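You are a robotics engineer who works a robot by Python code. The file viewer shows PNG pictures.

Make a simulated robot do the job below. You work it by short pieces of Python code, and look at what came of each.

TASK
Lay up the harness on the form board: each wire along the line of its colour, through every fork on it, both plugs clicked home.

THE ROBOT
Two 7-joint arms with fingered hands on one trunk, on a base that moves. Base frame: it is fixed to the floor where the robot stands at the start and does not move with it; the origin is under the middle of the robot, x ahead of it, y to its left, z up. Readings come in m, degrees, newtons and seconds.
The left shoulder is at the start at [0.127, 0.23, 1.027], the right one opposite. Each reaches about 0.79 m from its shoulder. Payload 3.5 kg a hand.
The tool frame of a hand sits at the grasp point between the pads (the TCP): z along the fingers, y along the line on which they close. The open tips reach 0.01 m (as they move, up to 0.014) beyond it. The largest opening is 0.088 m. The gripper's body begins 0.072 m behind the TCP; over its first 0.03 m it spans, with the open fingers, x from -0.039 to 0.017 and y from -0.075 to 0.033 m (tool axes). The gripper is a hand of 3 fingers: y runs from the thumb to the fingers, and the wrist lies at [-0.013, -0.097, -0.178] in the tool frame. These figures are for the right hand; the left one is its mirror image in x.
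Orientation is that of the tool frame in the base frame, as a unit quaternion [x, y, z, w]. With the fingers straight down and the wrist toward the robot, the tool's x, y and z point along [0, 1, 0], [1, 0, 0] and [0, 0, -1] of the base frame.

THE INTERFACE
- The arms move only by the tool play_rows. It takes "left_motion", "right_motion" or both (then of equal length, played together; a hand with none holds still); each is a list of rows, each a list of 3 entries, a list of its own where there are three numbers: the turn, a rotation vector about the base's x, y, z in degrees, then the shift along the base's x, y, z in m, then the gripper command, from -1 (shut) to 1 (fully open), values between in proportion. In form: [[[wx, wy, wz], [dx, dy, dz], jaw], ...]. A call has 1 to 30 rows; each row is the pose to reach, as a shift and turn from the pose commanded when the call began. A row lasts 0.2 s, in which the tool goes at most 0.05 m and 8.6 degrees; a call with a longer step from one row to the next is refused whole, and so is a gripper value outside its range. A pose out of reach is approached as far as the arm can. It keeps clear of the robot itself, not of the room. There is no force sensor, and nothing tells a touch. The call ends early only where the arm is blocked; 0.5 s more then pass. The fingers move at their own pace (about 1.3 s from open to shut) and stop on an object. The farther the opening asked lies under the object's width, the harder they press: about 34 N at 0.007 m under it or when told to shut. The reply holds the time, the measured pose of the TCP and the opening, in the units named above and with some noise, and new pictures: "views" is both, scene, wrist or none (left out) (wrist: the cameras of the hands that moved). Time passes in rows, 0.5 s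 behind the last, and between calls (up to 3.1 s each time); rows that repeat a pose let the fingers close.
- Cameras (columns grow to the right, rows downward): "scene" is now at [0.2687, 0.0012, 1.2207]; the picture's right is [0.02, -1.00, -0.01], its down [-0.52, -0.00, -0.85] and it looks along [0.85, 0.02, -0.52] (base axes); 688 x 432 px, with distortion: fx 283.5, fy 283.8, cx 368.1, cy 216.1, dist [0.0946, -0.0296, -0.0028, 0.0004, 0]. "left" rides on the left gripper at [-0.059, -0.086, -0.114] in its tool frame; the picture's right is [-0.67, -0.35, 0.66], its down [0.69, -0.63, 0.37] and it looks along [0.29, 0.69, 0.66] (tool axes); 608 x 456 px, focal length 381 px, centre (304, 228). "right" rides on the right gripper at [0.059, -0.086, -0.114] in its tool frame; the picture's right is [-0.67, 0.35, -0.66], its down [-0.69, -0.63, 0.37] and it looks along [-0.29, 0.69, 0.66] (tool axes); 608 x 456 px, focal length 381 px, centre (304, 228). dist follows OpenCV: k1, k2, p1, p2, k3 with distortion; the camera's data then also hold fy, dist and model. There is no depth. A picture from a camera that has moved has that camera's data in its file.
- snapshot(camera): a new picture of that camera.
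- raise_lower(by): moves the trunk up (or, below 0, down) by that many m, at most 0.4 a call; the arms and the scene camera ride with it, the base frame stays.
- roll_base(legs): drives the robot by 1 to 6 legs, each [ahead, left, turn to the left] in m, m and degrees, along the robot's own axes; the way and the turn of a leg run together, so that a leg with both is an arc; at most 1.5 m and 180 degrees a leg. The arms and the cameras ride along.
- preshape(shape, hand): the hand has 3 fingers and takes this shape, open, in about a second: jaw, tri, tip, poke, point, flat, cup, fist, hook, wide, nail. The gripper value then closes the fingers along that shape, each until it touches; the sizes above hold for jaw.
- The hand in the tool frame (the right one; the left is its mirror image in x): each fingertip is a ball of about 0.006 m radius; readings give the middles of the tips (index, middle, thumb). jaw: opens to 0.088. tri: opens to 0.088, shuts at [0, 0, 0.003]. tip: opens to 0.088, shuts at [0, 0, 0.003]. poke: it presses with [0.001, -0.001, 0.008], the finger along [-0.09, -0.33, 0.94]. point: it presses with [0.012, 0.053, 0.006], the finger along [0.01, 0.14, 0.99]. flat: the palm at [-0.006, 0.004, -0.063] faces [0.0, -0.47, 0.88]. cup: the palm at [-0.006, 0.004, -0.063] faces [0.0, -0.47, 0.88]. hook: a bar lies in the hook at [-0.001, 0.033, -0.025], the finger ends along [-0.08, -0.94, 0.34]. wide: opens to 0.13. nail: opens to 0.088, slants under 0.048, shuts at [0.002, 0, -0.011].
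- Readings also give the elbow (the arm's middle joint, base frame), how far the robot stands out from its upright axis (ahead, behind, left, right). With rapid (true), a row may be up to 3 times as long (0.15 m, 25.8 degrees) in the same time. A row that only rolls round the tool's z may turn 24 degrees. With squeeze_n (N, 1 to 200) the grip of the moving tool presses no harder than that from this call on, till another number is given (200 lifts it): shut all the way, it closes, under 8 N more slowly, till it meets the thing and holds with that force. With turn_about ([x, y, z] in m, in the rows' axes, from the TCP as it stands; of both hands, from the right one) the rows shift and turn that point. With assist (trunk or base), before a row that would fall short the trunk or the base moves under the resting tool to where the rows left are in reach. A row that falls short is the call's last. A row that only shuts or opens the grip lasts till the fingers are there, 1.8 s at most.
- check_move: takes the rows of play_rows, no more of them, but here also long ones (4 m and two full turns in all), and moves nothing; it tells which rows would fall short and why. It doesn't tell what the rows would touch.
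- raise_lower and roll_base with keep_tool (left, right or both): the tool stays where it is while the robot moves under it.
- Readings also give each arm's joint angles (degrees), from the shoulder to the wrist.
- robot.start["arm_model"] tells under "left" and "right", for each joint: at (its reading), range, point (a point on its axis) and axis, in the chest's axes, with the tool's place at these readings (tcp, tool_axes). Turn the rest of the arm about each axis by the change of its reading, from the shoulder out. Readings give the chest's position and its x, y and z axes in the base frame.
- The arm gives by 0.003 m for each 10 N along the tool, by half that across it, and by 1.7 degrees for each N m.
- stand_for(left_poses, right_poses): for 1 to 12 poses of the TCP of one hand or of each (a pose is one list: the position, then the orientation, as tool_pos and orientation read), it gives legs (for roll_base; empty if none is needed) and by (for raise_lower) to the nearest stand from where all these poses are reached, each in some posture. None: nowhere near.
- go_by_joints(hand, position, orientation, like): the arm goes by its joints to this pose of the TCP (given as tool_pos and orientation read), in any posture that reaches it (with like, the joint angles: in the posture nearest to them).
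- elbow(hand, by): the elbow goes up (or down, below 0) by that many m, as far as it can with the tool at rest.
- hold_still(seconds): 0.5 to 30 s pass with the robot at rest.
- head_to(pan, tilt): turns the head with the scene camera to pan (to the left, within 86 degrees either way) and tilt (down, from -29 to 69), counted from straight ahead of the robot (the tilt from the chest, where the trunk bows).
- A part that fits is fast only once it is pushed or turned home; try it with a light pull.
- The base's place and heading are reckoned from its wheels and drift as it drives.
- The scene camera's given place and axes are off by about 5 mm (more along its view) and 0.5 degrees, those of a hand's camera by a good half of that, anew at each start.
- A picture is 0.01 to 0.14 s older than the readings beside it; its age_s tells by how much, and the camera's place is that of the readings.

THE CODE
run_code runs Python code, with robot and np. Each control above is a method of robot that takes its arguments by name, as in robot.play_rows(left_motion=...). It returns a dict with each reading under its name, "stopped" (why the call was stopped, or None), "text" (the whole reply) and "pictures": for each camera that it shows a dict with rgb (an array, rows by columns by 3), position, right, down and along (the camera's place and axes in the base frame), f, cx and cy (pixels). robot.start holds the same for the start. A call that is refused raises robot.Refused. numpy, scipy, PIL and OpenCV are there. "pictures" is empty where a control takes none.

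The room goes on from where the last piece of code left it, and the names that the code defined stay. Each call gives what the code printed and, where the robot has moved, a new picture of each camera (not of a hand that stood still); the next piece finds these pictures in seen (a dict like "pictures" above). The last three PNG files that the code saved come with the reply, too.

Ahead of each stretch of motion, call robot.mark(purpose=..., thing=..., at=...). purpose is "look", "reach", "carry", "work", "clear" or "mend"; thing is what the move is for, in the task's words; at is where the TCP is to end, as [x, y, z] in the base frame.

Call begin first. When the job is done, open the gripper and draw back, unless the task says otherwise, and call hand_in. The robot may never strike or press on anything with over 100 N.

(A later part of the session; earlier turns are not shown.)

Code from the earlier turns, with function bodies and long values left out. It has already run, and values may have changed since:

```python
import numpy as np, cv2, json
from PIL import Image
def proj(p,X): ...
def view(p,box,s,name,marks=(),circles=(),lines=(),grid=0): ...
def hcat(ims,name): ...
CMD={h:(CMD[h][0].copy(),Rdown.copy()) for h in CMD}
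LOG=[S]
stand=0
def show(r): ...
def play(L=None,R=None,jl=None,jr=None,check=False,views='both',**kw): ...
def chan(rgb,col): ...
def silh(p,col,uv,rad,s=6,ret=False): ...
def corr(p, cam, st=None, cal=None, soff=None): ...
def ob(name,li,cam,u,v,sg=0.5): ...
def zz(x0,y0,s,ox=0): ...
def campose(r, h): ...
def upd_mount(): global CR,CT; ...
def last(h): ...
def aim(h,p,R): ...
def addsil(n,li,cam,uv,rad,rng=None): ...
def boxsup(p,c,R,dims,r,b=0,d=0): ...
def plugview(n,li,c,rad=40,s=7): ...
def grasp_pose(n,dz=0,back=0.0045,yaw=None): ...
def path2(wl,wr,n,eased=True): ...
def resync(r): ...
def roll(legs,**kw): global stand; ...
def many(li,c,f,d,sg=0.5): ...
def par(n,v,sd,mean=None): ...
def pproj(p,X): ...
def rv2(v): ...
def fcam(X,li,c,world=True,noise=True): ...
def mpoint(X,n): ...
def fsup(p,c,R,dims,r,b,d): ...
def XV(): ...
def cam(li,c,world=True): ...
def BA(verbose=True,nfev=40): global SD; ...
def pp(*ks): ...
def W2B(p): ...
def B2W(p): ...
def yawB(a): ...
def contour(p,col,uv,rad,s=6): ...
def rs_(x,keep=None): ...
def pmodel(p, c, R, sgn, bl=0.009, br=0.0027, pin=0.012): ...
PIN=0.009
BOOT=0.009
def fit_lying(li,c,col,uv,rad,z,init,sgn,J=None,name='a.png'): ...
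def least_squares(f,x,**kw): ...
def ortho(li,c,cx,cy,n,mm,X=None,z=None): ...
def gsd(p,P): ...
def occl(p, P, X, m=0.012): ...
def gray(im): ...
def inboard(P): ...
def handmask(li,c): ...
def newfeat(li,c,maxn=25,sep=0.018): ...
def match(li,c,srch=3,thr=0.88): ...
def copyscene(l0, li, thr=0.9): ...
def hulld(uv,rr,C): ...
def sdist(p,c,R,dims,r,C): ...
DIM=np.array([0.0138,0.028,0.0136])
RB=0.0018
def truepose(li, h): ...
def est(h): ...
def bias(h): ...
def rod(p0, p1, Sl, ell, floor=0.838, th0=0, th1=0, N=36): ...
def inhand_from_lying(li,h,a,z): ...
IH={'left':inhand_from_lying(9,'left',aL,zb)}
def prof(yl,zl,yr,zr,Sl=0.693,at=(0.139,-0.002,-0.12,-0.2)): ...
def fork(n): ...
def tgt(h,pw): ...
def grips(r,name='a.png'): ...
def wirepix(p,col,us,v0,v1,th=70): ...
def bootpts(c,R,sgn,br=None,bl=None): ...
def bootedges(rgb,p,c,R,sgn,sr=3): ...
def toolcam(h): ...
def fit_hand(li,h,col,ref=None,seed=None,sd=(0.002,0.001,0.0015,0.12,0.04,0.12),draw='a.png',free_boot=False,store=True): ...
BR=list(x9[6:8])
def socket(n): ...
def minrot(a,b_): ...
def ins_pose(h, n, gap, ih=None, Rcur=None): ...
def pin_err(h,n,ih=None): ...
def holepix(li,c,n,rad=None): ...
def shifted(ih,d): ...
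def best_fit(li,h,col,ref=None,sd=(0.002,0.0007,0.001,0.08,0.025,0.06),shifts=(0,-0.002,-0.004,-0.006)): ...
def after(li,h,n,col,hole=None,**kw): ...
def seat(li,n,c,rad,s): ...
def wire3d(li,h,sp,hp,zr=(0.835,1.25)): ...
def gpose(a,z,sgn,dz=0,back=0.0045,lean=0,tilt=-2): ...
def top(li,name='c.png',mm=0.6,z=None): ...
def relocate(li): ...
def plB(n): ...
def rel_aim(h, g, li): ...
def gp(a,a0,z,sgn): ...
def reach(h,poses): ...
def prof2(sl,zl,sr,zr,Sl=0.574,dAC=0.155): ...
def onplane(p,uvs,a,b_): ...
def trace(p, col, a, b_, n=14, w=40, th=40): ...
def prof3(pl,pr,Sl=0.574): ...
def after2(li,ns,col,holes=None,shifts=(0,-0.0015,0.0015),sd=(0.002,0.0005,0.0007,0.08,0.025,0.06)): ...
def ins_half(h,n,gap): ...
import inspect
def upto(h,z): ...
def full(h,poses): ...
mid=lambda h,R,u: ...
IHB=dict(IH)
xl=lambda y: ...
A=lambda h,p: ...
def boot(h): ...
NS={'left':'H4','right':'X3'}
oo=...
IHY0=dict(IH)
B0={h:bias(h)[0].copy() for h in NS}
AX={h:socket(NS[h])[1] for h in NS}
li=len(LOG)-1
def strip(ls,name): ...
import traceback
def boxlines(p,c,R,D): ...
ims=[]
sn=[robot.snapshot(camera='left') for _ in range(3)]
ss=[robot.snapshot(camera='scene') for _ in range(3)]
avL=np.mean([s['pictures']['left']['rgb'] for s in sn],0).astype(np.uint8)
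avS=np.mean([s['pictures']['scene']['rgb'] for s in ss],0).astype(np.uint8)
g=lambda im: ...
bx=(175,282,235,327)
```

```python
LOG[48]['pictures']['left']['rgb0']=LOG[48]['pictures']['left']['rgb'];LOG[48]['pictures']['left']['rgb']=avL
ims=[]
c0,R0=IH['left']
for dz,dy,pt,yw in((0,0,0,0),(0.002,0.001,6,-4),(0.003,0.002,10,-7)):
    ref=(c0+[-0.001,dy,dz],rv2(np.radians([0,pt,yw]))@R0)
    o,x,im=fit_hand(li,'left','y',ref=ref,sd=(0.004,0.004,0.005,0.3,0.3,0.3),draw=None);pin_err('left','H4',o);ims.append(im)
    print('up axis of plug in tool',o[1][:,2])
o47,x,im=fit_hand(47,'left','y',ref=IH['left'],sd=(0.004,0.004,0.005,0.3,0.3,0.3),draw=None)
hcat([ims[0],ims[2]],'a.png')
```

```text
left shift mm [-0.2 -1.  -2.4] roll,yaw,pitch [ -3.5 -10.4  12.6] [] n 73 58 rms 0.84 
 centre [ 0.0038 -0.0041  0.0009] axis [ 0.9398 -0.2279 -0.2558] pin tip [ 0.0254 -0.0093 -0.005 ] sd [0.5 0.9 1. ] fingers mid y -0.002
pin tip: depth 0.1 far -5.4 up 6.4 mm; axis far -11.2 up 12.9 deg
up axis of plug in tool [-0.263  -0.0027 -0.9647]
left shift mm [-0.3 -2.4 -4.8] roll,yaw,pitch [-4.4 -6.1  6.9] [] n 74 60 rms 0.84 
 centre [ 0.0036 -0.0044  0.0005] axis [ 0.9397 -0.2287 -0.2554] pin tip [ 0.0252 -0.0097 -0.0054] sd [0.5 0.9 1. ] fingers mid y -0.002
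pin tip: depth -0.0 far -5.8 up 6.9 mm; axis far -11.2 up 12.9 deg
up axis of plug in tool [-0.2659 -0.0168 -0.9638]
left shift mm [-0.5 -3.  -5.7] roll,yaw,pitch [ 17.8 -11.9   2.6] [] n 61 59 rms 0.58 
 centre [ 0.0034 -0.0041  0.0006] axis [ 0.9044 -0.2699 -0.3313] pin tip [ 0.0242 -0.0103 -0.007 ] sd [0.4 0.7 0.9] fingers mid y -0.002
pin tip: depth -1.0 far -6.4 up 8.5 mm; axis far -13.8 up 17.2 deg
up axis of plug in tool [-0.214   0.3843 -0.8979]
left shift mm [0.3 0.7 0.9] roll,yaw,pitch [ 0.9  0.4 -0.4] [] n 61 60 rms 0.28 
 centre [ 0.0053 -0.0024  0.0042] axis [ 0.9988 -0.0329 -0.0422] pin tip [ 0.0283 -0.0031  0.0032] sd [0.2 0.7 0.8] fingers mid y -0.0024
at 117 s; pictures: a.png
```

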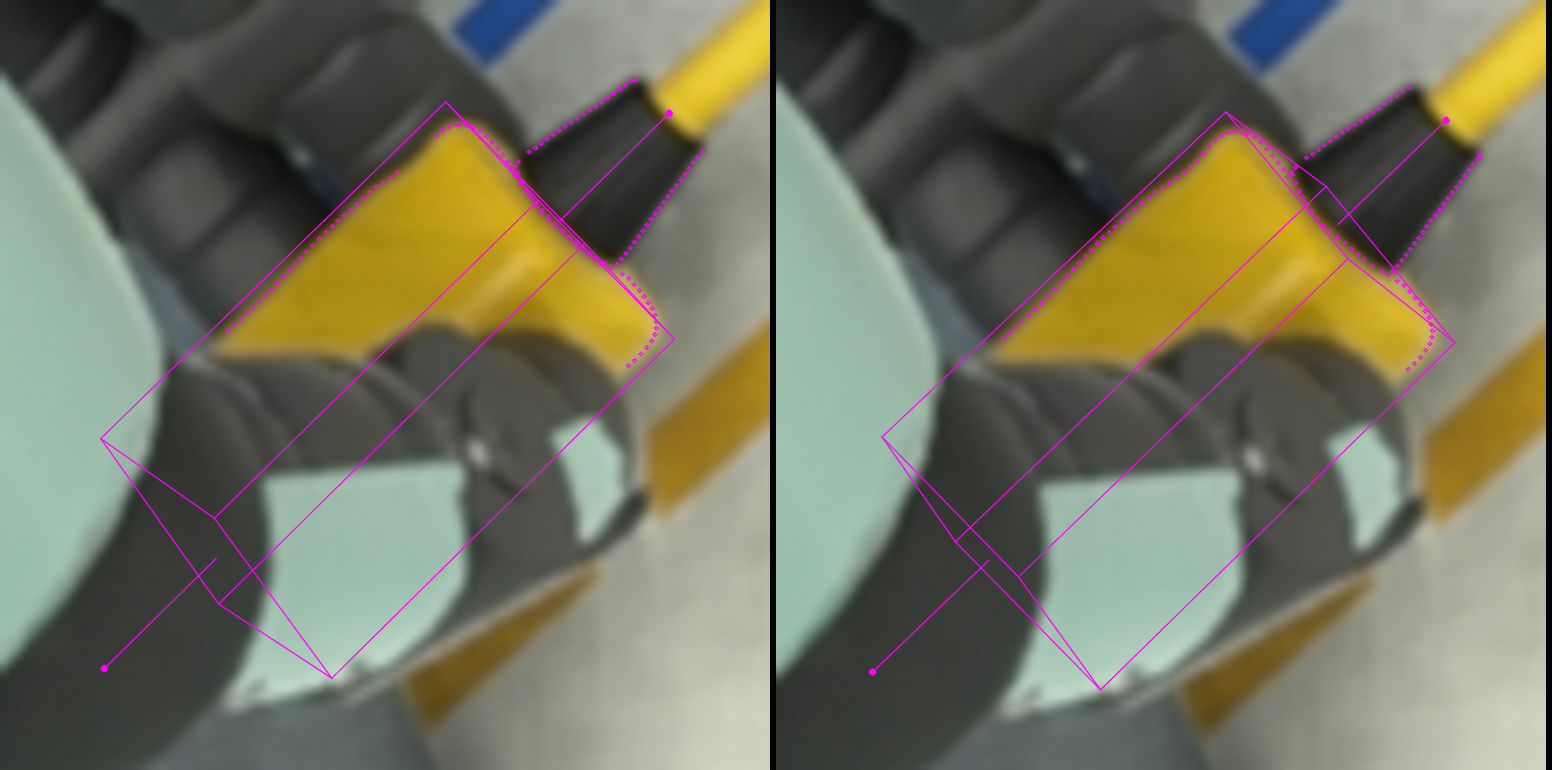

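```python
def perr(l,h,n,ih):
    global stand
    s0=stand;stand=LOG[l]['stand']
    try:
        sgn=1 if h=='left' else -1;c,R=ih;P,ax=socket(n);t,Rt=truepose(l,h);tip=t+Rt@(c+sgn*R[:,1]*(DIM[1]/2+PIN));d=tip-P;side=np.array([ax[1],-ax[0],0])*sgn;a=Rt@R[:,1]*sgn
        print('   LOG',l,h,'depth %.1f far %.1f up %.1f; axis far %.1f up %.1f'%(d@ax*1000,d@side*1000,d[2]*1000,np.degrees(a@side),np.degrees(a[2])))
    finally: stand=s0
import io,contextlib
for h,n in(('left','H3'),('right','X2')):
    for l in(36,37,38,39):
        with contextlib.redirect_stdout(io.StringIO()): o,im=best_fit(l,h,'b',ref=IHB[h],shifts=(0,-0.0015,0.0015,-0.003),sd=(0.002,0.0005,0.0007,0.08,0.025,0.06))
        perr(l,h,n,o);print('      unmoved',end='');perr(l,h,n,IHB[h])
# boot base curvature as a measure of tilt toward the camera
g2=lambda l,h:view(g(LOG[l]['pictures'][h]['rgb']),(325,262,365,302) if h=='left' else (232,265,272,305),8,None)
Image.fromarray(np.vstack([np.hstack([g2(l,h) for l in(36,37,38,47,48)]) for h in('left','right')])).save('a.png')
```

```text
LOG 36 left depth -8.1 far -0.7 up -0.1; axis far -1.9 up 1.3
      unmoved   LOG 36 left depth -8.1 far -0.4 up -0.2; axis far -1.7 up 1.0
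   LOG 37 left depth 1.6 far -0.3 up 1.1; axis far -2.9 up 3.1
      unmoved   LOG 37 left depth 2.2 far 0.7 up -0.4; axis far -0.7 up -0.0
   LOG 38 left depth 8.7 far -1.2 up 1.7; axis far -3.3 up 1.0
      unmoved   LOG 38 left depth 12.0 far 0.2 up 0.2; axis far -0.2 up -0.3
   LOG 39 left depth 8.5 far 0.0 up 0.9; axis far 3.1 up 2.1
      unmoved   LOG 39 left depth 7.5 far -0.9 up -0.1; axis far -0.8 up 0.1
   LOG 36 right depth -6.7 far 0.4 up 1.1; axis far -1.8 up 3.1
      unmoved   LOG 36 right depth -6.7 far 0.4 up 1.1; axis far -1.7 up 2.9
   LOG 37 right depth 1.2 far -0.2 up 0.8; axis far -2.4 up 2.3
      unmoved   LOG 37 right depth 1.9 far 0.4 up 0.2; axis far -0.7 up 1.0
   LOG 38 right depth 8.3 far -0.9 up 1.4; axis far -3.7 up 1.3
      unmoved   LOG 38 right depth 11.1 far 0.4 up 0.5; axis far -0.5 up 0.6
   LOG 39 right depth 8.4 far -0.2 up 1.0; axis far 0.6 up 2.6
      unmoved   LOG 39 right depth 7.5 far -1.0 up 0.0; axis far -0.9 up 1.1
at 117 s; pictures: a.png
```

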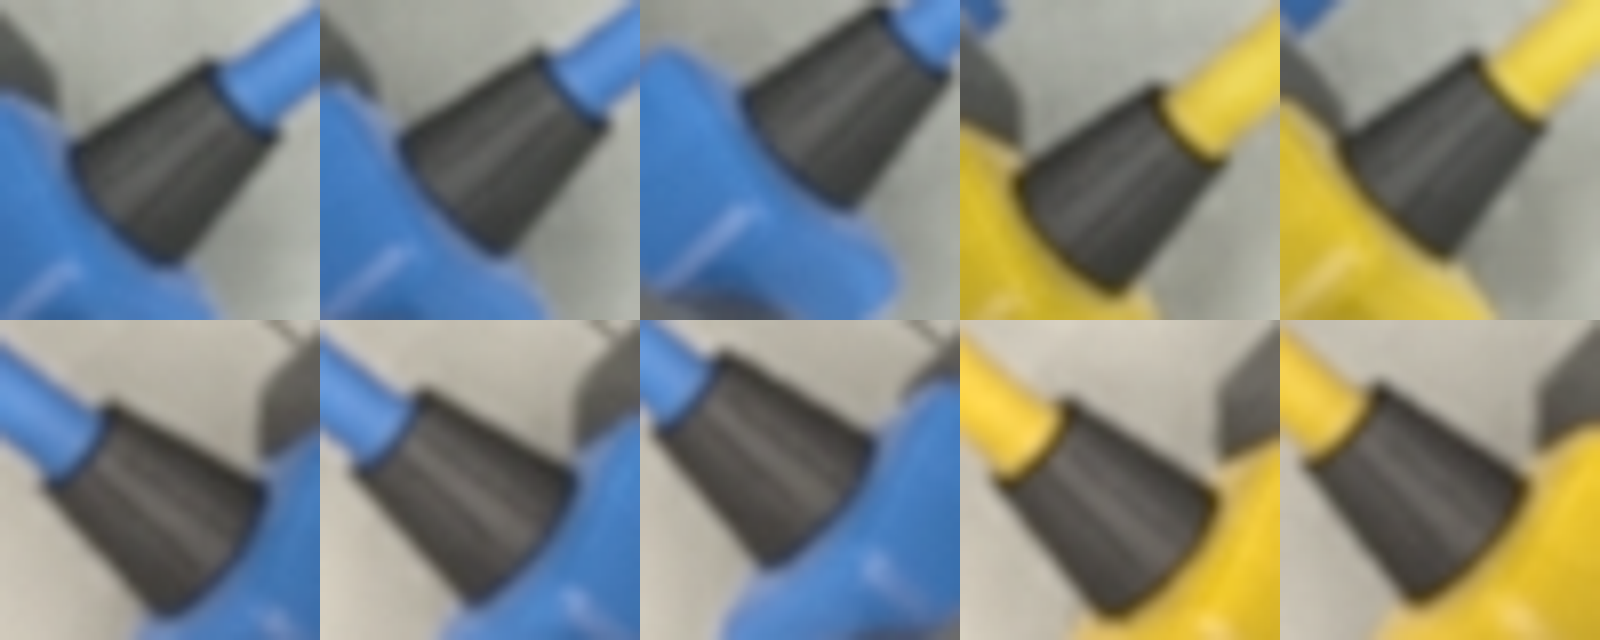

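```python
print(DIM,RB,BR,BOOT,PIN)
def scan(l,h,col,ref,tilts,excl=None):
    sgn=1 if h=='left' else -1;c0,R0=ref;p=toolcam(h);pic=LOG[l]['pictures'][h]
    rear=c0-sgn*R0[:,1]*DIM[1]/2;v=rear-p[0];v/=np.linalg.norm(v);ax=sgn*R0[:,1];k=np.cross(v,ax);k/=np.linalg.norm(k);e2=np.cross(v,k)
    seed=pproj(p,c0+R0@[0.001,-sgn*0.009,0.0068])[0][0];C=contour(pic,col,seed,50)
    if excl: C=C[np.hypot(C[:,0]-excl[0],C[:,1]-excl[1])>excl[2]]
    out=[]
    for T in tilts:
        def pose(x):
            R=rv2(v*x[3])@rv2(k*np.radians(T))@rv2(ax*x[4])@R0;return rear+x[0]*k+x[1]*e2+x[2]*v+sgn*R[:,1]*DIM[1]/2,R
        def f(x,kk=None,Bd=None,split=False):
            c,R=pose(x);d,al=sdist(p,c,R,DIM,RB,C)
            if kk is None: return d,al
            uv,_=pproj(p,bootpts(c,R,sgn));db=np.array(hulld(uv,np.zeros(len(uv)),Bd)[0])
            if split: return d[kk],db
            return np.r_[d[kk]/0.5,db/0.6,x/[0.004,0.004,0.004,0.2,0.05]]
        x=np.zeros(5)
        for th,al0,sr in((5,0.85,5),(2.5,0.92,3),(1.3,0.95,2),(1.0,0.95,2)):
            d,al=f(x);kk=(d>-th)&(al>al0);Bd=bootedges(pic['rgb'],p,*pose(x),sgn,sr);s=least_squares(f,x,args=(kk,Bd),loss='soft_l1');x=s.x
        d,db=f(x,kk,Bd,True);c,R=pose(x)
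        print(l,h,'tilt',T,'x',np.round(x[:3]*1000,1),np.round(np.degrees(x[3:]),1),'body rms %.2f n %d boot rms %.2f n %d'%(np.sqrt((d**2).mean()),len(d),np.sqrt((db**2).mean()),len(db)),end='')
        out.append((c,R));perr(l,h,{'b':{'left':'H3','right':'X2'},'y':NS}[col][h],(c,R))
    return out
o_=scan(47,'left','y',IH['left'],(-4,-2,0,2,4))
o48=scan(48,'left','y',IH['left'],(-4,0,2,4,6,8,10,12,16),excl=(316,281,7))
o_=scan(37,'left','b',IHB['left'],(-2,0,2,4,6))
```

```text
[0.0138 0.028  0.0136] 0.0018 [np.float64(0.004254247564232205), np.float64(0.002871150575656678)] 0.009 0.009
47 left tilt -4 x [0.  0.1 1.6] [0.4 0.8] body rms 0.22 n 61 boot rms 0.26 n 60   LOG 47 left depth -6.3 far 2.9 up -2.8; axis far 2.8 up -0.2
47 left tilt -2 x [0.  0.  1.3] [0.3 0.7] body rms 0.17 n 61 boot rms 0.18 n 61   LOG 47 left depth -6.3 far 1.9 up -1.6; axis far 1.5 up 1.3
47 left tilt 0 x [0. 0. 1.] [0.1 0.4] body rms 0.16 n 61 boot rms 0.16 n 60   LOG 47 left depth -6.4 far 0.8 up -0.4; axis far 0.1 up 2.8
47 left tilt 2 x [ 0.  -0.   0.7] [0.  0.1] body rms 0.20 n 61 boot rms 0.21 n 60   LOG 47 left depth -6.5 far -0.2 up 0.8; axis far -1.2 up 4.3
47 left tilt 4 x [-0.  -0.   0.5] [-0.1 -0.2] body rms 0.26 n 61 boot rms 0.30 n 59   LOG 47 left depth -6.7 far -1.2 up 1.9; axis far -2.5 up 5.8
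48 left tilt -4 x [1.1 1.5 4.2] [-0.2  0.9] body rms 0.73 n 45 boot rms 0.36 n 58   LOG 48 left depth 1.9 far 5.3 up -5.6; axis far 2.3 up -2.1
48 left tilt 0 x [1.1 1.3 3.4] [-0.6  1.1] body rms 0.49 n 46 boot rms 0.35 n 58   LOG 48 left depth 1.9 far 3.0 up -3.0; axis far -0.4 up 0.9
48 left tilt 2 x [1.1 1.2 2.7] [-0.8 -0.1] body rms 0.37 n 48 boot rms 0.36 n 57   LOG 48 left depth 1.8 far 1.7 up -1.5; axis far -1.8 up 2.4
48 left tilt 4 x [1.1 1.1 2.2] [-1.  -0.6] body rms 0.32 n 49 boot rms 0.30 n 55   LOG 48 left depth 1.6 far 0.5 up -0.2; axis far -3.2 up 3.8
48 left tilt 6 x [1.1 1.1 1.9] [-1.1 -0.8] body rms 0.27 n 49 boot rms 0.22 n 56   LOG 48 left depth 1.4 far -0.6 up 1.0; axis far -4.5 up 5.3
48 left tilt 8 x [1.  1.  1.5] [-1.3 -0.9] body rms 0.25 n 50 boot rms 0.18 n 57   LOG 48 left depth 1.2 far -1.7 up 2.2; axis far -5.9 up 6.8
48 left tilt 10 x [1.  1.  1.2] [-1.5 -1. ] body rms 0.27 n 52 boot rms 0.19 n 57   LOG 48 left depth 0.9 far -2.8 up 3.4; axis far -7.2 up 8.2
48 left tilt 12 x [1.  0.9 1.1] [-1.6 -1.3] body rms 0.30 n 52 boot rms 0.27 n 56   LOG 48 left depth 0.6 far -3.7 up 4.4; axis far -8.5 up 9.7
48 left tilt 16 x [1.  0.8 0.5] [-1.9 -0.6] body rms 0.55 n 66 boot rms 0.31 n 59   LOG 48 left depth -0.0 far -5.8 up 6.8; axis far -11.1 up 12.6
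37 left tilt -2 x [0.  0.8 1.2] [0.5 0.8] body rms 0.31 n 59 boot rms 0.38 n 60   LOG 37 left depth 1.7 far 2.6 up -2.2; axis far 1.0 up -1.3
37 left tilt 0 x [0.  0.8 0.8] [0.4 0.4] body rms 0.26 n 60 boot rms 0.31 n 60   LOG 37 left depth 1.7 far 1.5 up -1.0; axis far -0.4 up 0.2
37 left tilt 2 x [0.  0.8 0.5] [0.2 0.2] body rms 0.20 n 60 boot rms 0.23 n 60   LOG 37 left depth 1.6 far 0.5 up 0.2; axis far -1.7 up 1.7
37 left tilt 4 x [-0.   0.7  0.2] [0.1 0. ] body rms 0.16 n 60 boot rms 0.19 n 59   LOG 37 left depth 1.5 far -0.6 up 1.4; axis far -3.0 up 3.2
37 left tilt 6 x [-0.   0.7 -0.1] [-0.  -0.3] body rms 0.16 n 61 boot rms 0.20 n 59   LOG 37 left depth 1.3 far -1.6 up 2.6; axis far -4.3 up 4.7
at 117 s; pictures: none, as the robot has not moved
```

```python
h='left'
robot.mark(purpose="mend",thing="yellow plug at header port 4: unload it, it tipped in the fingers",at=[float(x) for x in est(h)[0]-AX[h]*0.004])
r=play([(CMD[h][0]-AX[h]*u,CMD[h][1]) for u in(0.003,0.005)],None);li=len(LOG)-1
print(r['left_fingertips'])
match(li,'left');match(li,'scene');BA(False)
perr(li,'left','H4',IH['left'])
o49=scan(li,'left','y',IH['left'],(0,2,4,6,8,10),excl=(316,281,7))
bx=(280,245,380,345)
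hcat([view(g(LOG[l]['pictures']['left']['rgb']),bx,6,None) for l in(47,48,li)],'a.png')
```

```text
t 118.0 stopped None base [0.2946, 0.0038, -0.4] chest [0.3677, -0.0009, 1.0088]
left [0.8867 0.2648 0.8636] err mm [-6.   1.2  0.7] rot [0.14 0.28 0.35] gap 0.0103 elbow [0.5884, 0.4908, 1.0006] j [71.9, 79.7, -41.0, 116.3, 87.2, -88.8, 83.3]
right [ 0.9821 -0.384   0.8655] err mm [-2.4  3.2  1.3] rot [-0.09  0.21  0.86] gap 0.0103 elbow [0.5975, -0.4814, 1.0564] j [97.0, 83.4, -77.5, 81.8, 103.5, -56.2, 36.4]
LOG 49
[[-0.0038, 0.0082, 0.0029], [0.0093, 0.0086, 0.0018], [0.0, -0.0133, 0.0021]]
match 49 left 16 [-1.   0.1] [0.1 0.2]
match 49 scene 24 [-0.4  0.1] [0.2 0.3]
   LOG 49 left depth -2.0 far 0.7 up -0.2; axis far -0.0 up 1.3
49 left tilt 0 x [ 0.6 -0.2  2.4] [ 1.5 -1. ] body rms 0.33 n 47 boot rms 0.30 n 56   LOG 49 left depth -1.2 far 3.2 up -1.0; axis far 1.1 up 2.2
49 left tilt 2 x [ 0.6 -0.2  1.9] [ 1.3 -1.7] body rms 0.27 n 48 boot rms 0.25 n 56   LOG 49 left depth -1.4 far 2.1 up 0.3; axis far -0.2 up 3.6
49 left tilt 4 x [ 0.6 -0.3  1.5] [ 1.1 -2.2] body rms 0.22 n 48 boot rms 0.21 n 57   LOG 49 left depth -1.5 far 1.0 up 1.6; axis far -1.6 up 5.1
49 left tilt 6 x [ 0.6 -0.3  1.1] [ 0.9 -2.5] body rms 0.21 n 49 boot rms 0.22 n 57   LOG 49 left depth -1.7 far -0.1 up 2.8; axis far -2.9 up 6.6
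49 left tilt 8 x [ 0.6 -0.3  0.9] [ 0.8 -2.4] body rms 0.26 n 49 boot rms 0.27 n 57   LOG 49 left depth -1.9 far -1.1 up 3.9; axis far -4.2 up 8.1
49 left tilt 10 x [ 0.6 -0.3  0.9] [ 0.7 -2.1] body rms 0.33 n 50 boot rms 0.35 n 58   LOG 49 left depth -2.1 far -2.0 up 4.9; axis far -5.5 up 9.6
at 118 s; pictures: scene, left, a.png
```

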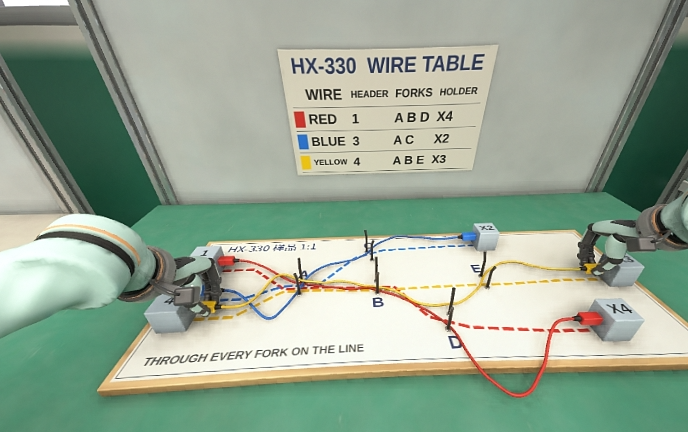

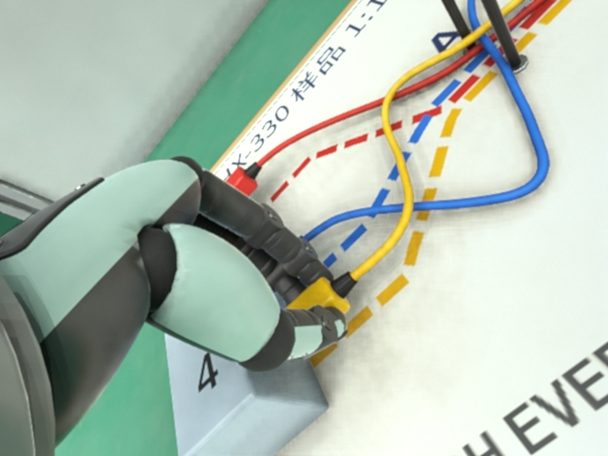

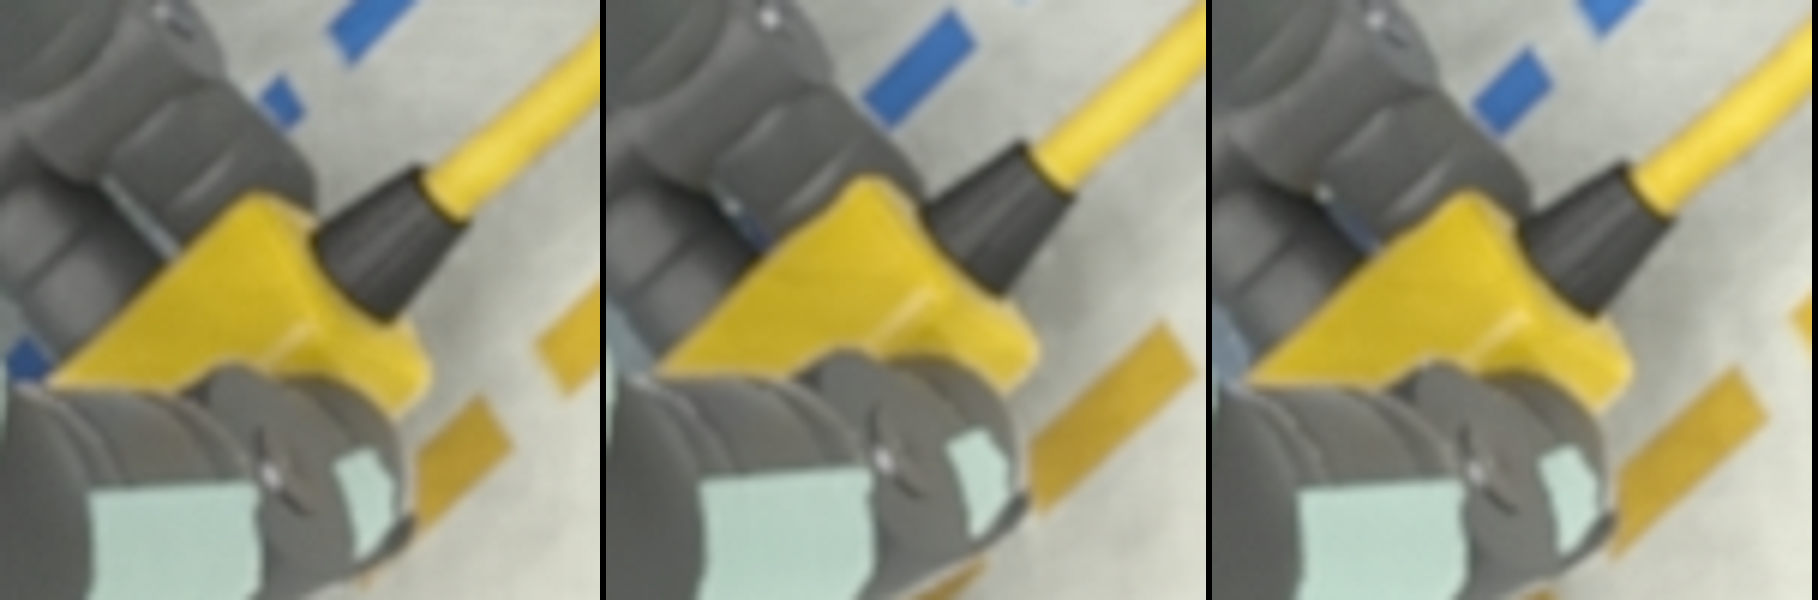

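```python
h='left'
with contextlib.redirect_stdout(io.StringIO()): o5=scan(li,'left','y',IH['left'],(5,),excl=(316,281,7))[0]
v=o5[0]-toolcam(h)[0];v/=np.linalg.norm(v);IHL47=IH['left'];IH['left']=(o5[0]-0.001*v,o5[1]);pin_err(h,'H4')
side=np.array([AX[h][1],-AX[h][0],0]);dcur=pin_err(h,'H4')
def goal(depth,far=-0.0005,up=0.0014): return (CMD[h][0]+AX[h]*(depth-dcur@AX[h])+side*(far-dcur@side)+np.array([0,0,up-dcur[2]]),CMD[h][1])
PL=[goal(-0.0015),goal(0.0005),goal(0.0025)];print([np.round((p[0]-CMD[h][0])*1000,1) for p in PL])
robot.mark(purpose="work",thing="yellow plug: start the pin into header port 4",at=[float(x) for x in PL[-1][0]+bias(h)[0]])
r=play(PL,None);li=len(LOG)-1
print(r['left_fingertips'])
match(li,'left');match(li,'scene');BA(False)
perr(li,'left','H4',IH['left']);print(bias(h)[0]-B0[h])
o50=scan(li,'left','y',IHL47,(2,4,6,8,10,12),excl=(316,281,7))
hcat([view(g(LOG[l]['pictures']['left']['rgb']),bx,6,None) for l in(48,49,li)],'a.png')
```

```text
pin tip: depth -2.0 far -0.2 up 2.9 mm; axis far -2.3 up 5.9 deg
pin tip: depth -2.0 far -0.2 up 2.9 mm; axis far -2.3 up 5.9 deg
[array([-0.3,  0.5, -1.5]), array([-0.5,  2.5, -1.5]), array([-0.6,  4.5, -1.5])]
t 118.8 stopped None base [0.2946, 0.0037, -0.4] chest [0.3675, -0.0013, 1.0088]
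left [0.8841 0.2685 0.8625] err mm [-8.   0.4  1.2] rot [0.06 0.36 0.34] gap 0.0102 elbow [0.5857, 0.4951, 0.9988] j [71.1, 80.4, -40.6, 116.4, 87.1, -87.8, 82.5]
right [ 0.982  -0.3842  0.8655] err mm [-2.5  3.   1.3] rot [-0.09  0.21  0.86] gap 0.0103 elbow [0.5975, -0.4814, 1.0564] j [97.0, 83.3, -77.5, 81.7, 103.5, -56.2, 36.4]
LOG 50
[[-0.0034, 0.0068, 0.0029], [0.0084, 0.0069, 0.0021], [-0.0004, -0.0118, 0.0015]]
match 50 left 16 [-0.5 -0.7] [0.5 0.3]
match 50 scene 24 [-0.3  0.1] [0.2 0.2]
   LOG 50 left depth 1.5 far -0.6 up 1.7; axis far -2.2 up 5.9
[ 0.0005 -0.001  -0.0001]
50 left tilt 2 x [1.1 0.8 3.7] [ 0.6 10.4] body rms 0.25 n 38 boot rms 0.18 n 57   LOG 50 left depth 1.7 far 2.9 up -2.6; axis far -0.7 up 3.2
50 left tilt 4 x [1.1 0.7 3.7] [0.4 7. ] body rms 0.24 n 39 boot rms 0.16 n 54   LOG 50 left depth 1.7 far 2.0 up -1.6; axis far -2.1 up 4.7
50 left tilt 6 x [1.  0.5 2.3] [-0. -0.] body rms 0.33 n 43 boot rms 0.22 n 53   LOG 50 left depth 1.4 far 0.1 up 0.4; axis far -3.6 up 6.0
50 left tilt 8 x [1.  0.5 1.7] [-0.2 -0.6] body rms 0.28 n 44 boot rms 0.19 n 53   LOG 50 left depth 1.1 far -1.2 up 1.7; axis far -5.0 up 7.5
50 left tilt 10 x [1.  0.4 1.2] [-0.5 -0.9] body rms 0.25 n 46 boot rms 0.19 n 54   LOG 50 left depth 0.8 far -2.4 up 3.1; axis far -6.4 up 8.9
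50 left tilt 12 x [1.  0.3 0.8] [-0.7 -1.2] body rms 0.34 n 49 boot rms 0.19 n 54   LOG 50 left depth 0.5 far -3.5 up 4.3; axis far -7.7 up 10.3
at 119 s; pictures: scene, left, a.png
```

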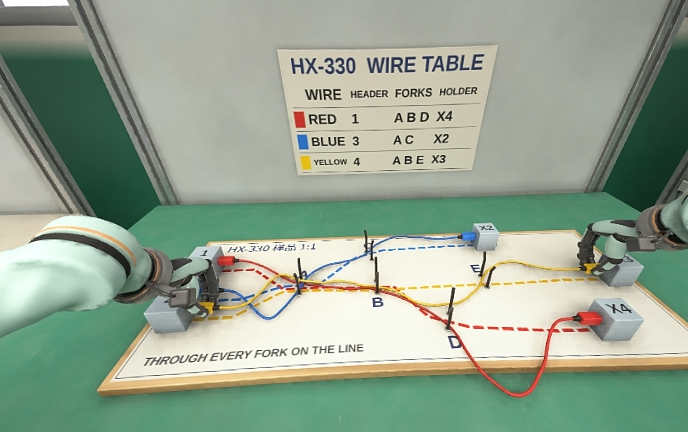

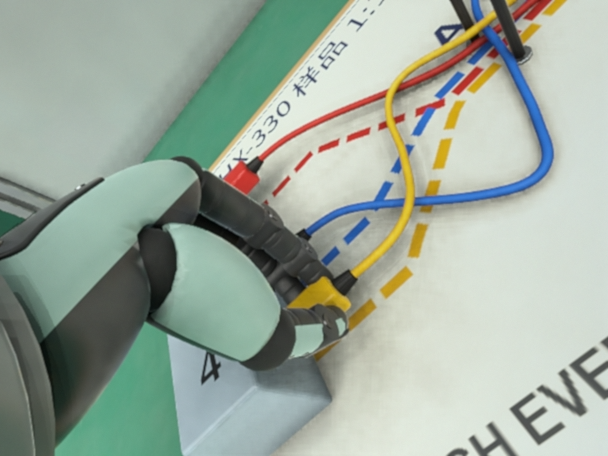

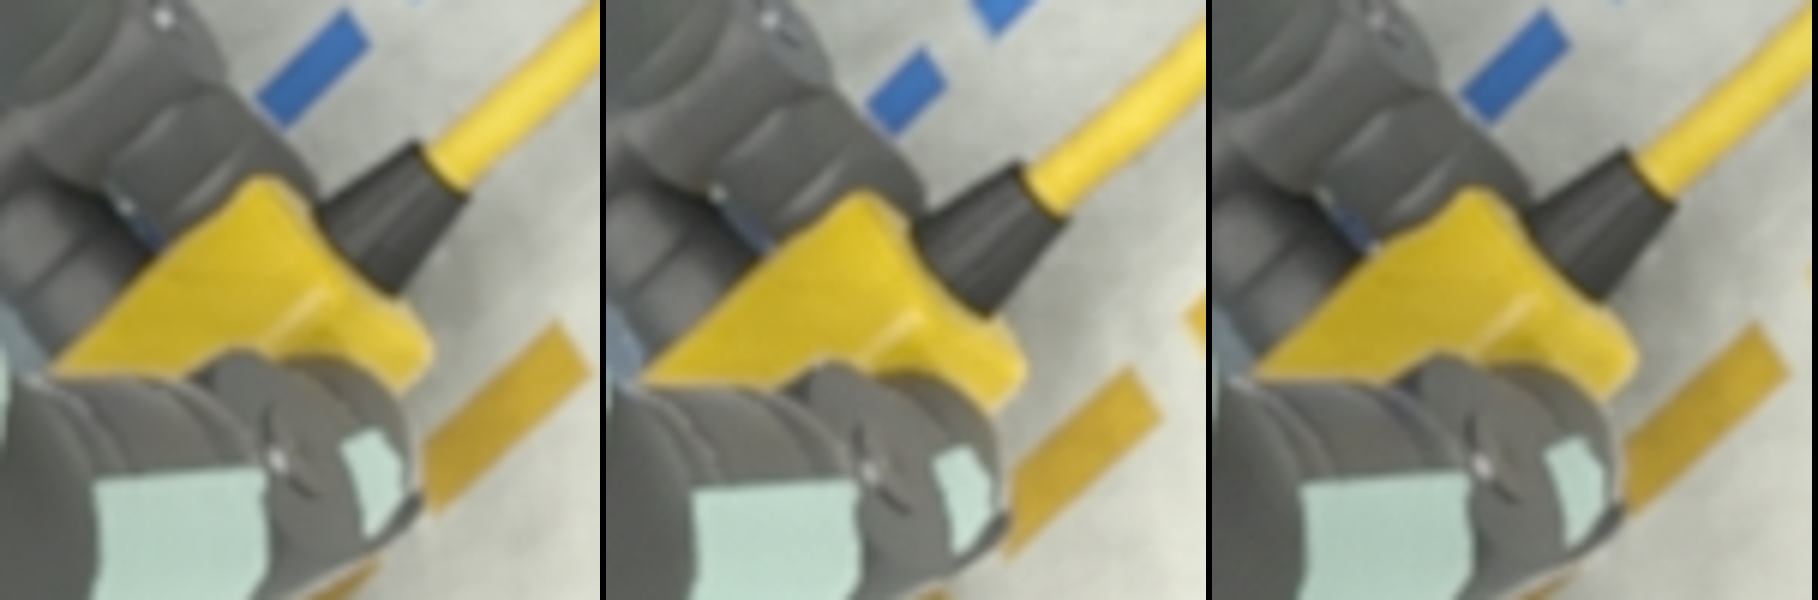

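```python
sn=[robot.snapshot(camera='left') for _ in range(4)]
av50=np.mean([s['pictures']['left']['rgb'] for s in sn]+[LOG[50]['pictures']['left']['rgb']],0).astype(np.uint8)
g5=lambda im:(255*np.clip(im/200.,0,1)**0.6).astype(np.uint8)
bx2=(255,215,365,335)
grid=[((x,215),(x,335)) for x in range(260,365,20)]+[((255,y),(365,y)) for y in range(220,335,20)]
hcat([view(g5(im),bx2,6,None,lines=grid) for im in(LOG[47]['pictures']['left']['rgb'],av50,LOG[37]['pictures']['left']['rgb'])],'a.png')
a=cv2.cvtColor(g5(LOG[47]['pictures']['left']['rgb']),cv2.COLOR_RGB2GRAY);b=cv2.cvtColor(g5(av50),cv2.COLOR_RGB2GRAY)
view(np.dstack([a,b,b]),(170,150,380,380),4,'b.png');
```

```text
at 119 s; pictures: a.png, b.png
```

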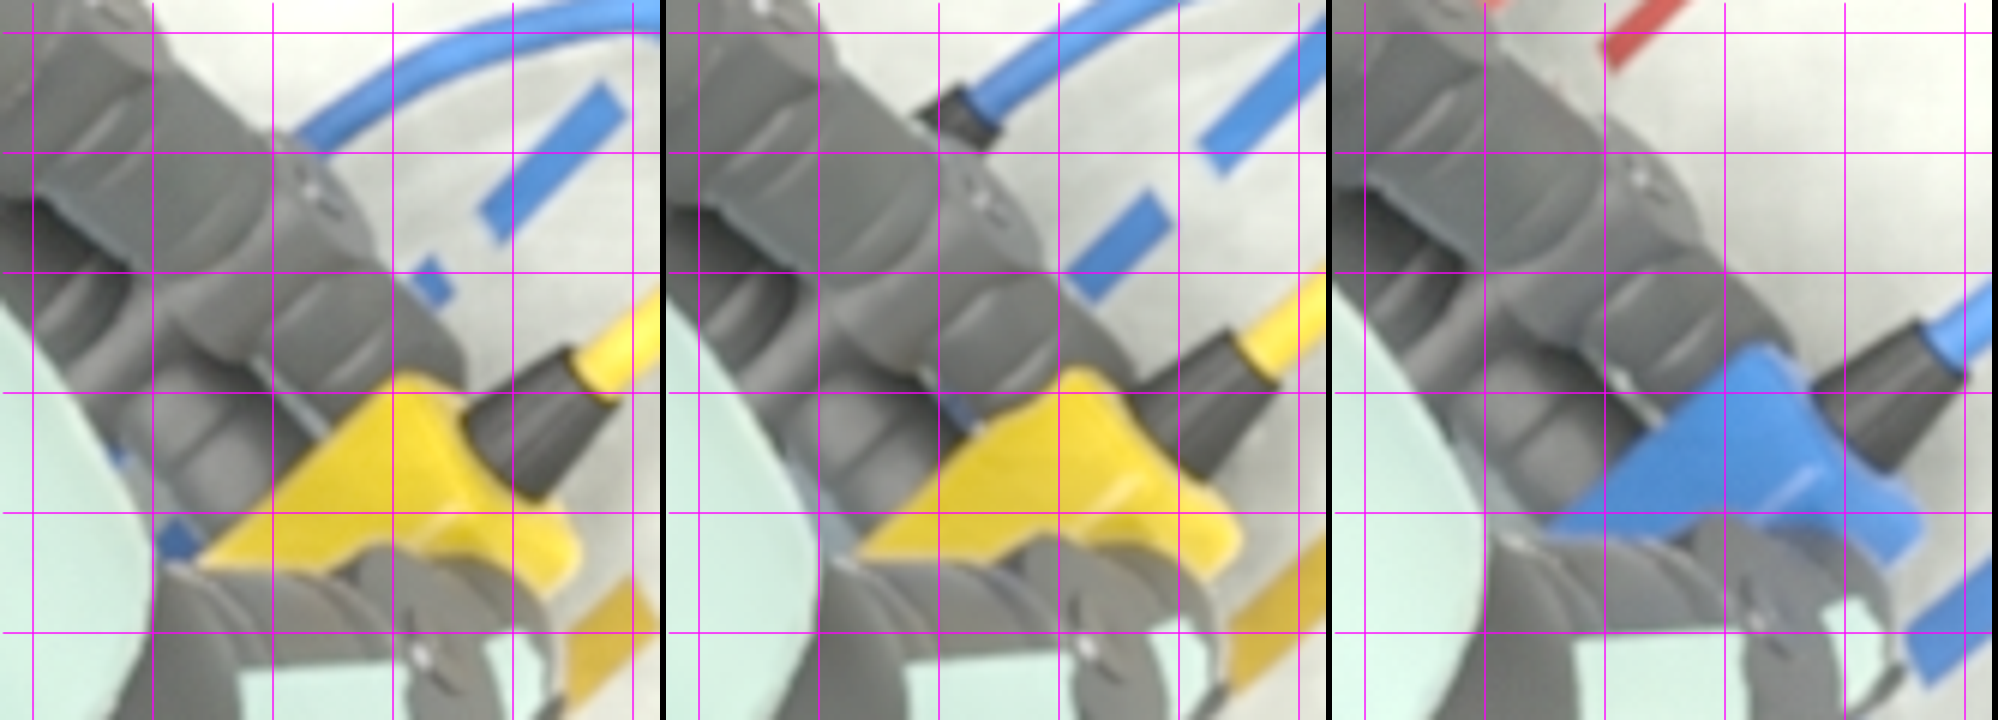

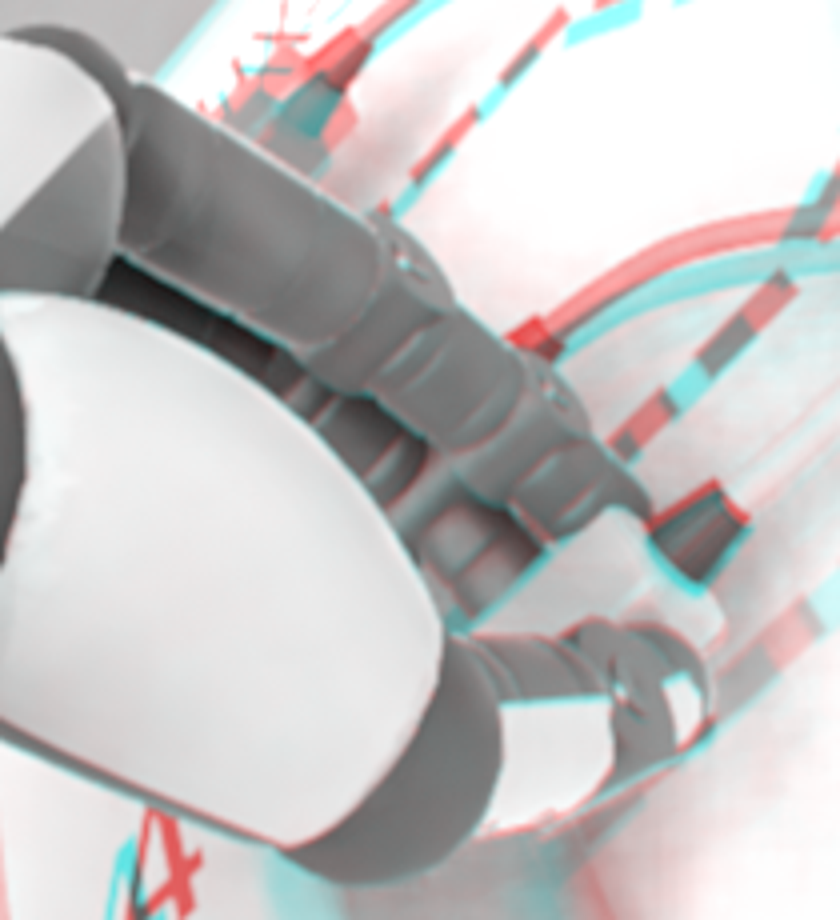

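```python
def gripoff(h):
    sgn=1 if h=='left' else -1;c,R=IHY0[h];P,ax=socket(NS[h]);t,Rt=est(h);sd_=np.array([ax[1],-ax[0],0])*sgn
    d=t+Rt@(c-sgn*R[:,1]*0.002)-P;return d@sd_,d[2],sd_
PP={}
for h,(tf,tu),ex in(('left',(-0.0005,0.0004),0.0005),('right',(-0.0003,0.0003),0.0)):
    f_,u_,sd_=gripoff(h);print(h,'grip off axis: far %.1f up %.1f'%(f_*1000,u_*1000))
    lat=sd_*(tf-f_)+np.array([0,0,tu-u_]);print(lat)
    PP[h]=[(CMD[h][0]+lat*k+AX[h]*(d+ex),CMD[h][1]) for k,d in((0.7,0.0003),(1,0.002),(1,0.0045))]
C0={h:PP[h][-1][0]-AX[h]*0.0045 for h in PP}
robot.mark(purpose="work",thing="yellow plugs: press home in port 4 and X3",at=[float(x) for x in socket('H4')[0]-AX['left']*0.018+[0.004,0,0.0024]])
r=play(PP['left'],PP['right'],squeeze_n=20);li=len(LOG)-1
for c in('scene','left','right'): match(li,c)
BA(False)
for h in NS: print(h,r[h+'_fingertips'],'load',(bias(h)[0]-B0[h])@AX[h],bias(h)[0]-B0[h],gripoff(h)[:2])
o51=scan(li,'left','y',shifted(IHL47,[-0.001,0,0]),(0,2,4,6,8,10,12),excl=(316,281,7))
o51r=scan(li,'right','y',shifted(IH['right'],[0.001,0,0]),(0,2,4,6,8))
hcat([view(g(LOG[l]['pictures']['left']['rgb']),bx,6,None) for l in(50,li)]+[view(g(LOG[li]['pictures']['right']['rgb']),(215,245,315,345),6,None)],'a.png')
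```

```text
left grip off axis: far -0.4 up -1.0
[-0.0001 -0.      0.0014]
right grip off axis: far -0.3 up 1.4
[-0.     -0.     -0.0011]
t 120.3 stopped None base [0.2946, 0.0038, -0.4] chest [0.3683, 0.0014, 1.0076]
left [0.885  0.2742 0.8642] err mm [-6.7  1.1  1.4] rot [-0.35 -0.05  0.34] gap 0.0063 elbow [0.5763, 0.4976, 1.0063] j [70.5, 81.4, -40.0, 116.5, 87.4, -86.8, 81.8]
right [ 0.9821 -0.3859  0.8649] err mm [-2.7  5.8  1.8] rot [-0.09  0.05  0.86] gap 0.0079 elbow [0.5978, -0.4792, 1.0562] j [96.6, 83.4, -77.3, 81.2, 104.1, -55.9, 35.2]
LOG 51
match 51 scene 24 [-0.3 -0. ] [0.2 0.3]
match 51 left 14 [-0.3 -0.3] [0.2 0.2]
match 51 right 4 [-0.3 -0.8] [0.1 0. ]
left [[-0.0078, 0.0058, 0.0024], [0.0086, 0.0063, 0.002], [-0.0021, -0.0142, 0.0032]] load -0.00010090491196232859 [-0.0003 -0.0001  0.0006] (np.float64(-0.0013792235555007137), np.float64(0.0010812794497355727))
right [[0.0013, 0.0088, 0.0032], [-0.0085, 0.0083, 0.0032], [0.0013, -0.0129, 0.0021]] load -0.0032234891246423485 [0.0003 0.0032 0.0019] (np.float64(7.985611221143283e-05), np.float64(0.001368584950317997))
51 left tilt 0 x [-1.1  3.1  1.4] [ 3.  -0.9] body rms 0.09 n 36 boot rms 0.17 n 58   LOG 51 left depth 3.8 far 1.1 up -0.8; axis far 2.2 up 2.6
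51 left tilt 2 x [-1.1  2.9  0.1] [ 2.7 -4.8] body rms 0.29 n 40 boot rms 0.20 n 59   LOG 51 left depth 3.6 far -0.6 up 1.2; axis far 0.8 up 4.1
51 left tilt 4 x [-1.1  2.8 -0.8] [ 2.5 -6.3] body rms 0.31 n 42 boot rms 0.27 n 59   LOG 51 left depth 3.3 far -2.0 up 2.8; axis far -0.5 up 5.6
51 left tilt 6 x [-1.1  2.8 -1.2] [ 2.4 -6.8] body rms 0.34 n 42 boot rms 0.30 n 58   LOG 51 left depth 3.1 far -3.1 up 4.1; axis far -1.8 up 7.1
51 left tilt 8 x [-1.1  2.7 -1.1] [ 2.3 -6.2] body rms 0.42 n 41 boot rms 0.36 n 58   LOG 51 left depth 3.0 far -3.9 up 5.0; axis far -3.1 up 8.6
51 left tilt 10 x [-1.1  2.7 -1. ] [ 2.2 -5.7] body rms 0.53 n 42 boot rms 0.43 n 58   LOG 51 left depth 2.9 far -4.7 up 5.9; axis far -4.4 up 10.1
51 left tilt 12 x [-1.1  2.7 -0.8] [ 2.2 -5.1] body rms 0.62 n 42 boot rms 0.55 n 58   LOG 51 left depth 2.7 far -5.4 up 6.7; axis far -5.6 up 11.6
51 right tilt 0 x [-1.7  0.1  2.1] [ 4.  -2.3] body rms 0.32 n 60 boot rms 0.46 n 59   LOG 51 right depth 3.6 far 1.4 up -1.1; axis far -3.2 up -1.1
51 right tilt 2 x [-1.7  0.1  1.9] [ 4.1 -1.9] body rms 0.25 n 60 boot rms 0.36 n 58   LOG 51 right depth 3.5 far 0.4 up 0.1; axis far -4.5 up 0.4
51 right tilt 4 x [-1.7  0.   1.6] [ 4.3 -1.6] body rms 0.19 n 61 boot rms 0.27 n 59   LOG 51 right depth 3.4 far -0.6 up 1.2; axis far -5.8 up 1.9
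51 right tilt 6 x [-1.7  0.   1.4] [ 4.4 -1.2] body rms 0.15 n 61 boot rms 0.20 n 57   LOG 51 right depth 3.2 far -1.6 up 2.4; axis far -7.1 up 3.4
51 right tilt 8 x [-1.7 -0.   1.2] [ 4.6 -0.8] body rms 0.15 n 61 boot rms 0.19 n 56   LOG 51 right depth 3.0 far -2.6 up 3.5; axis far -8.4 up 4.9
at 120 s; pictures: scene, left, a.png
```

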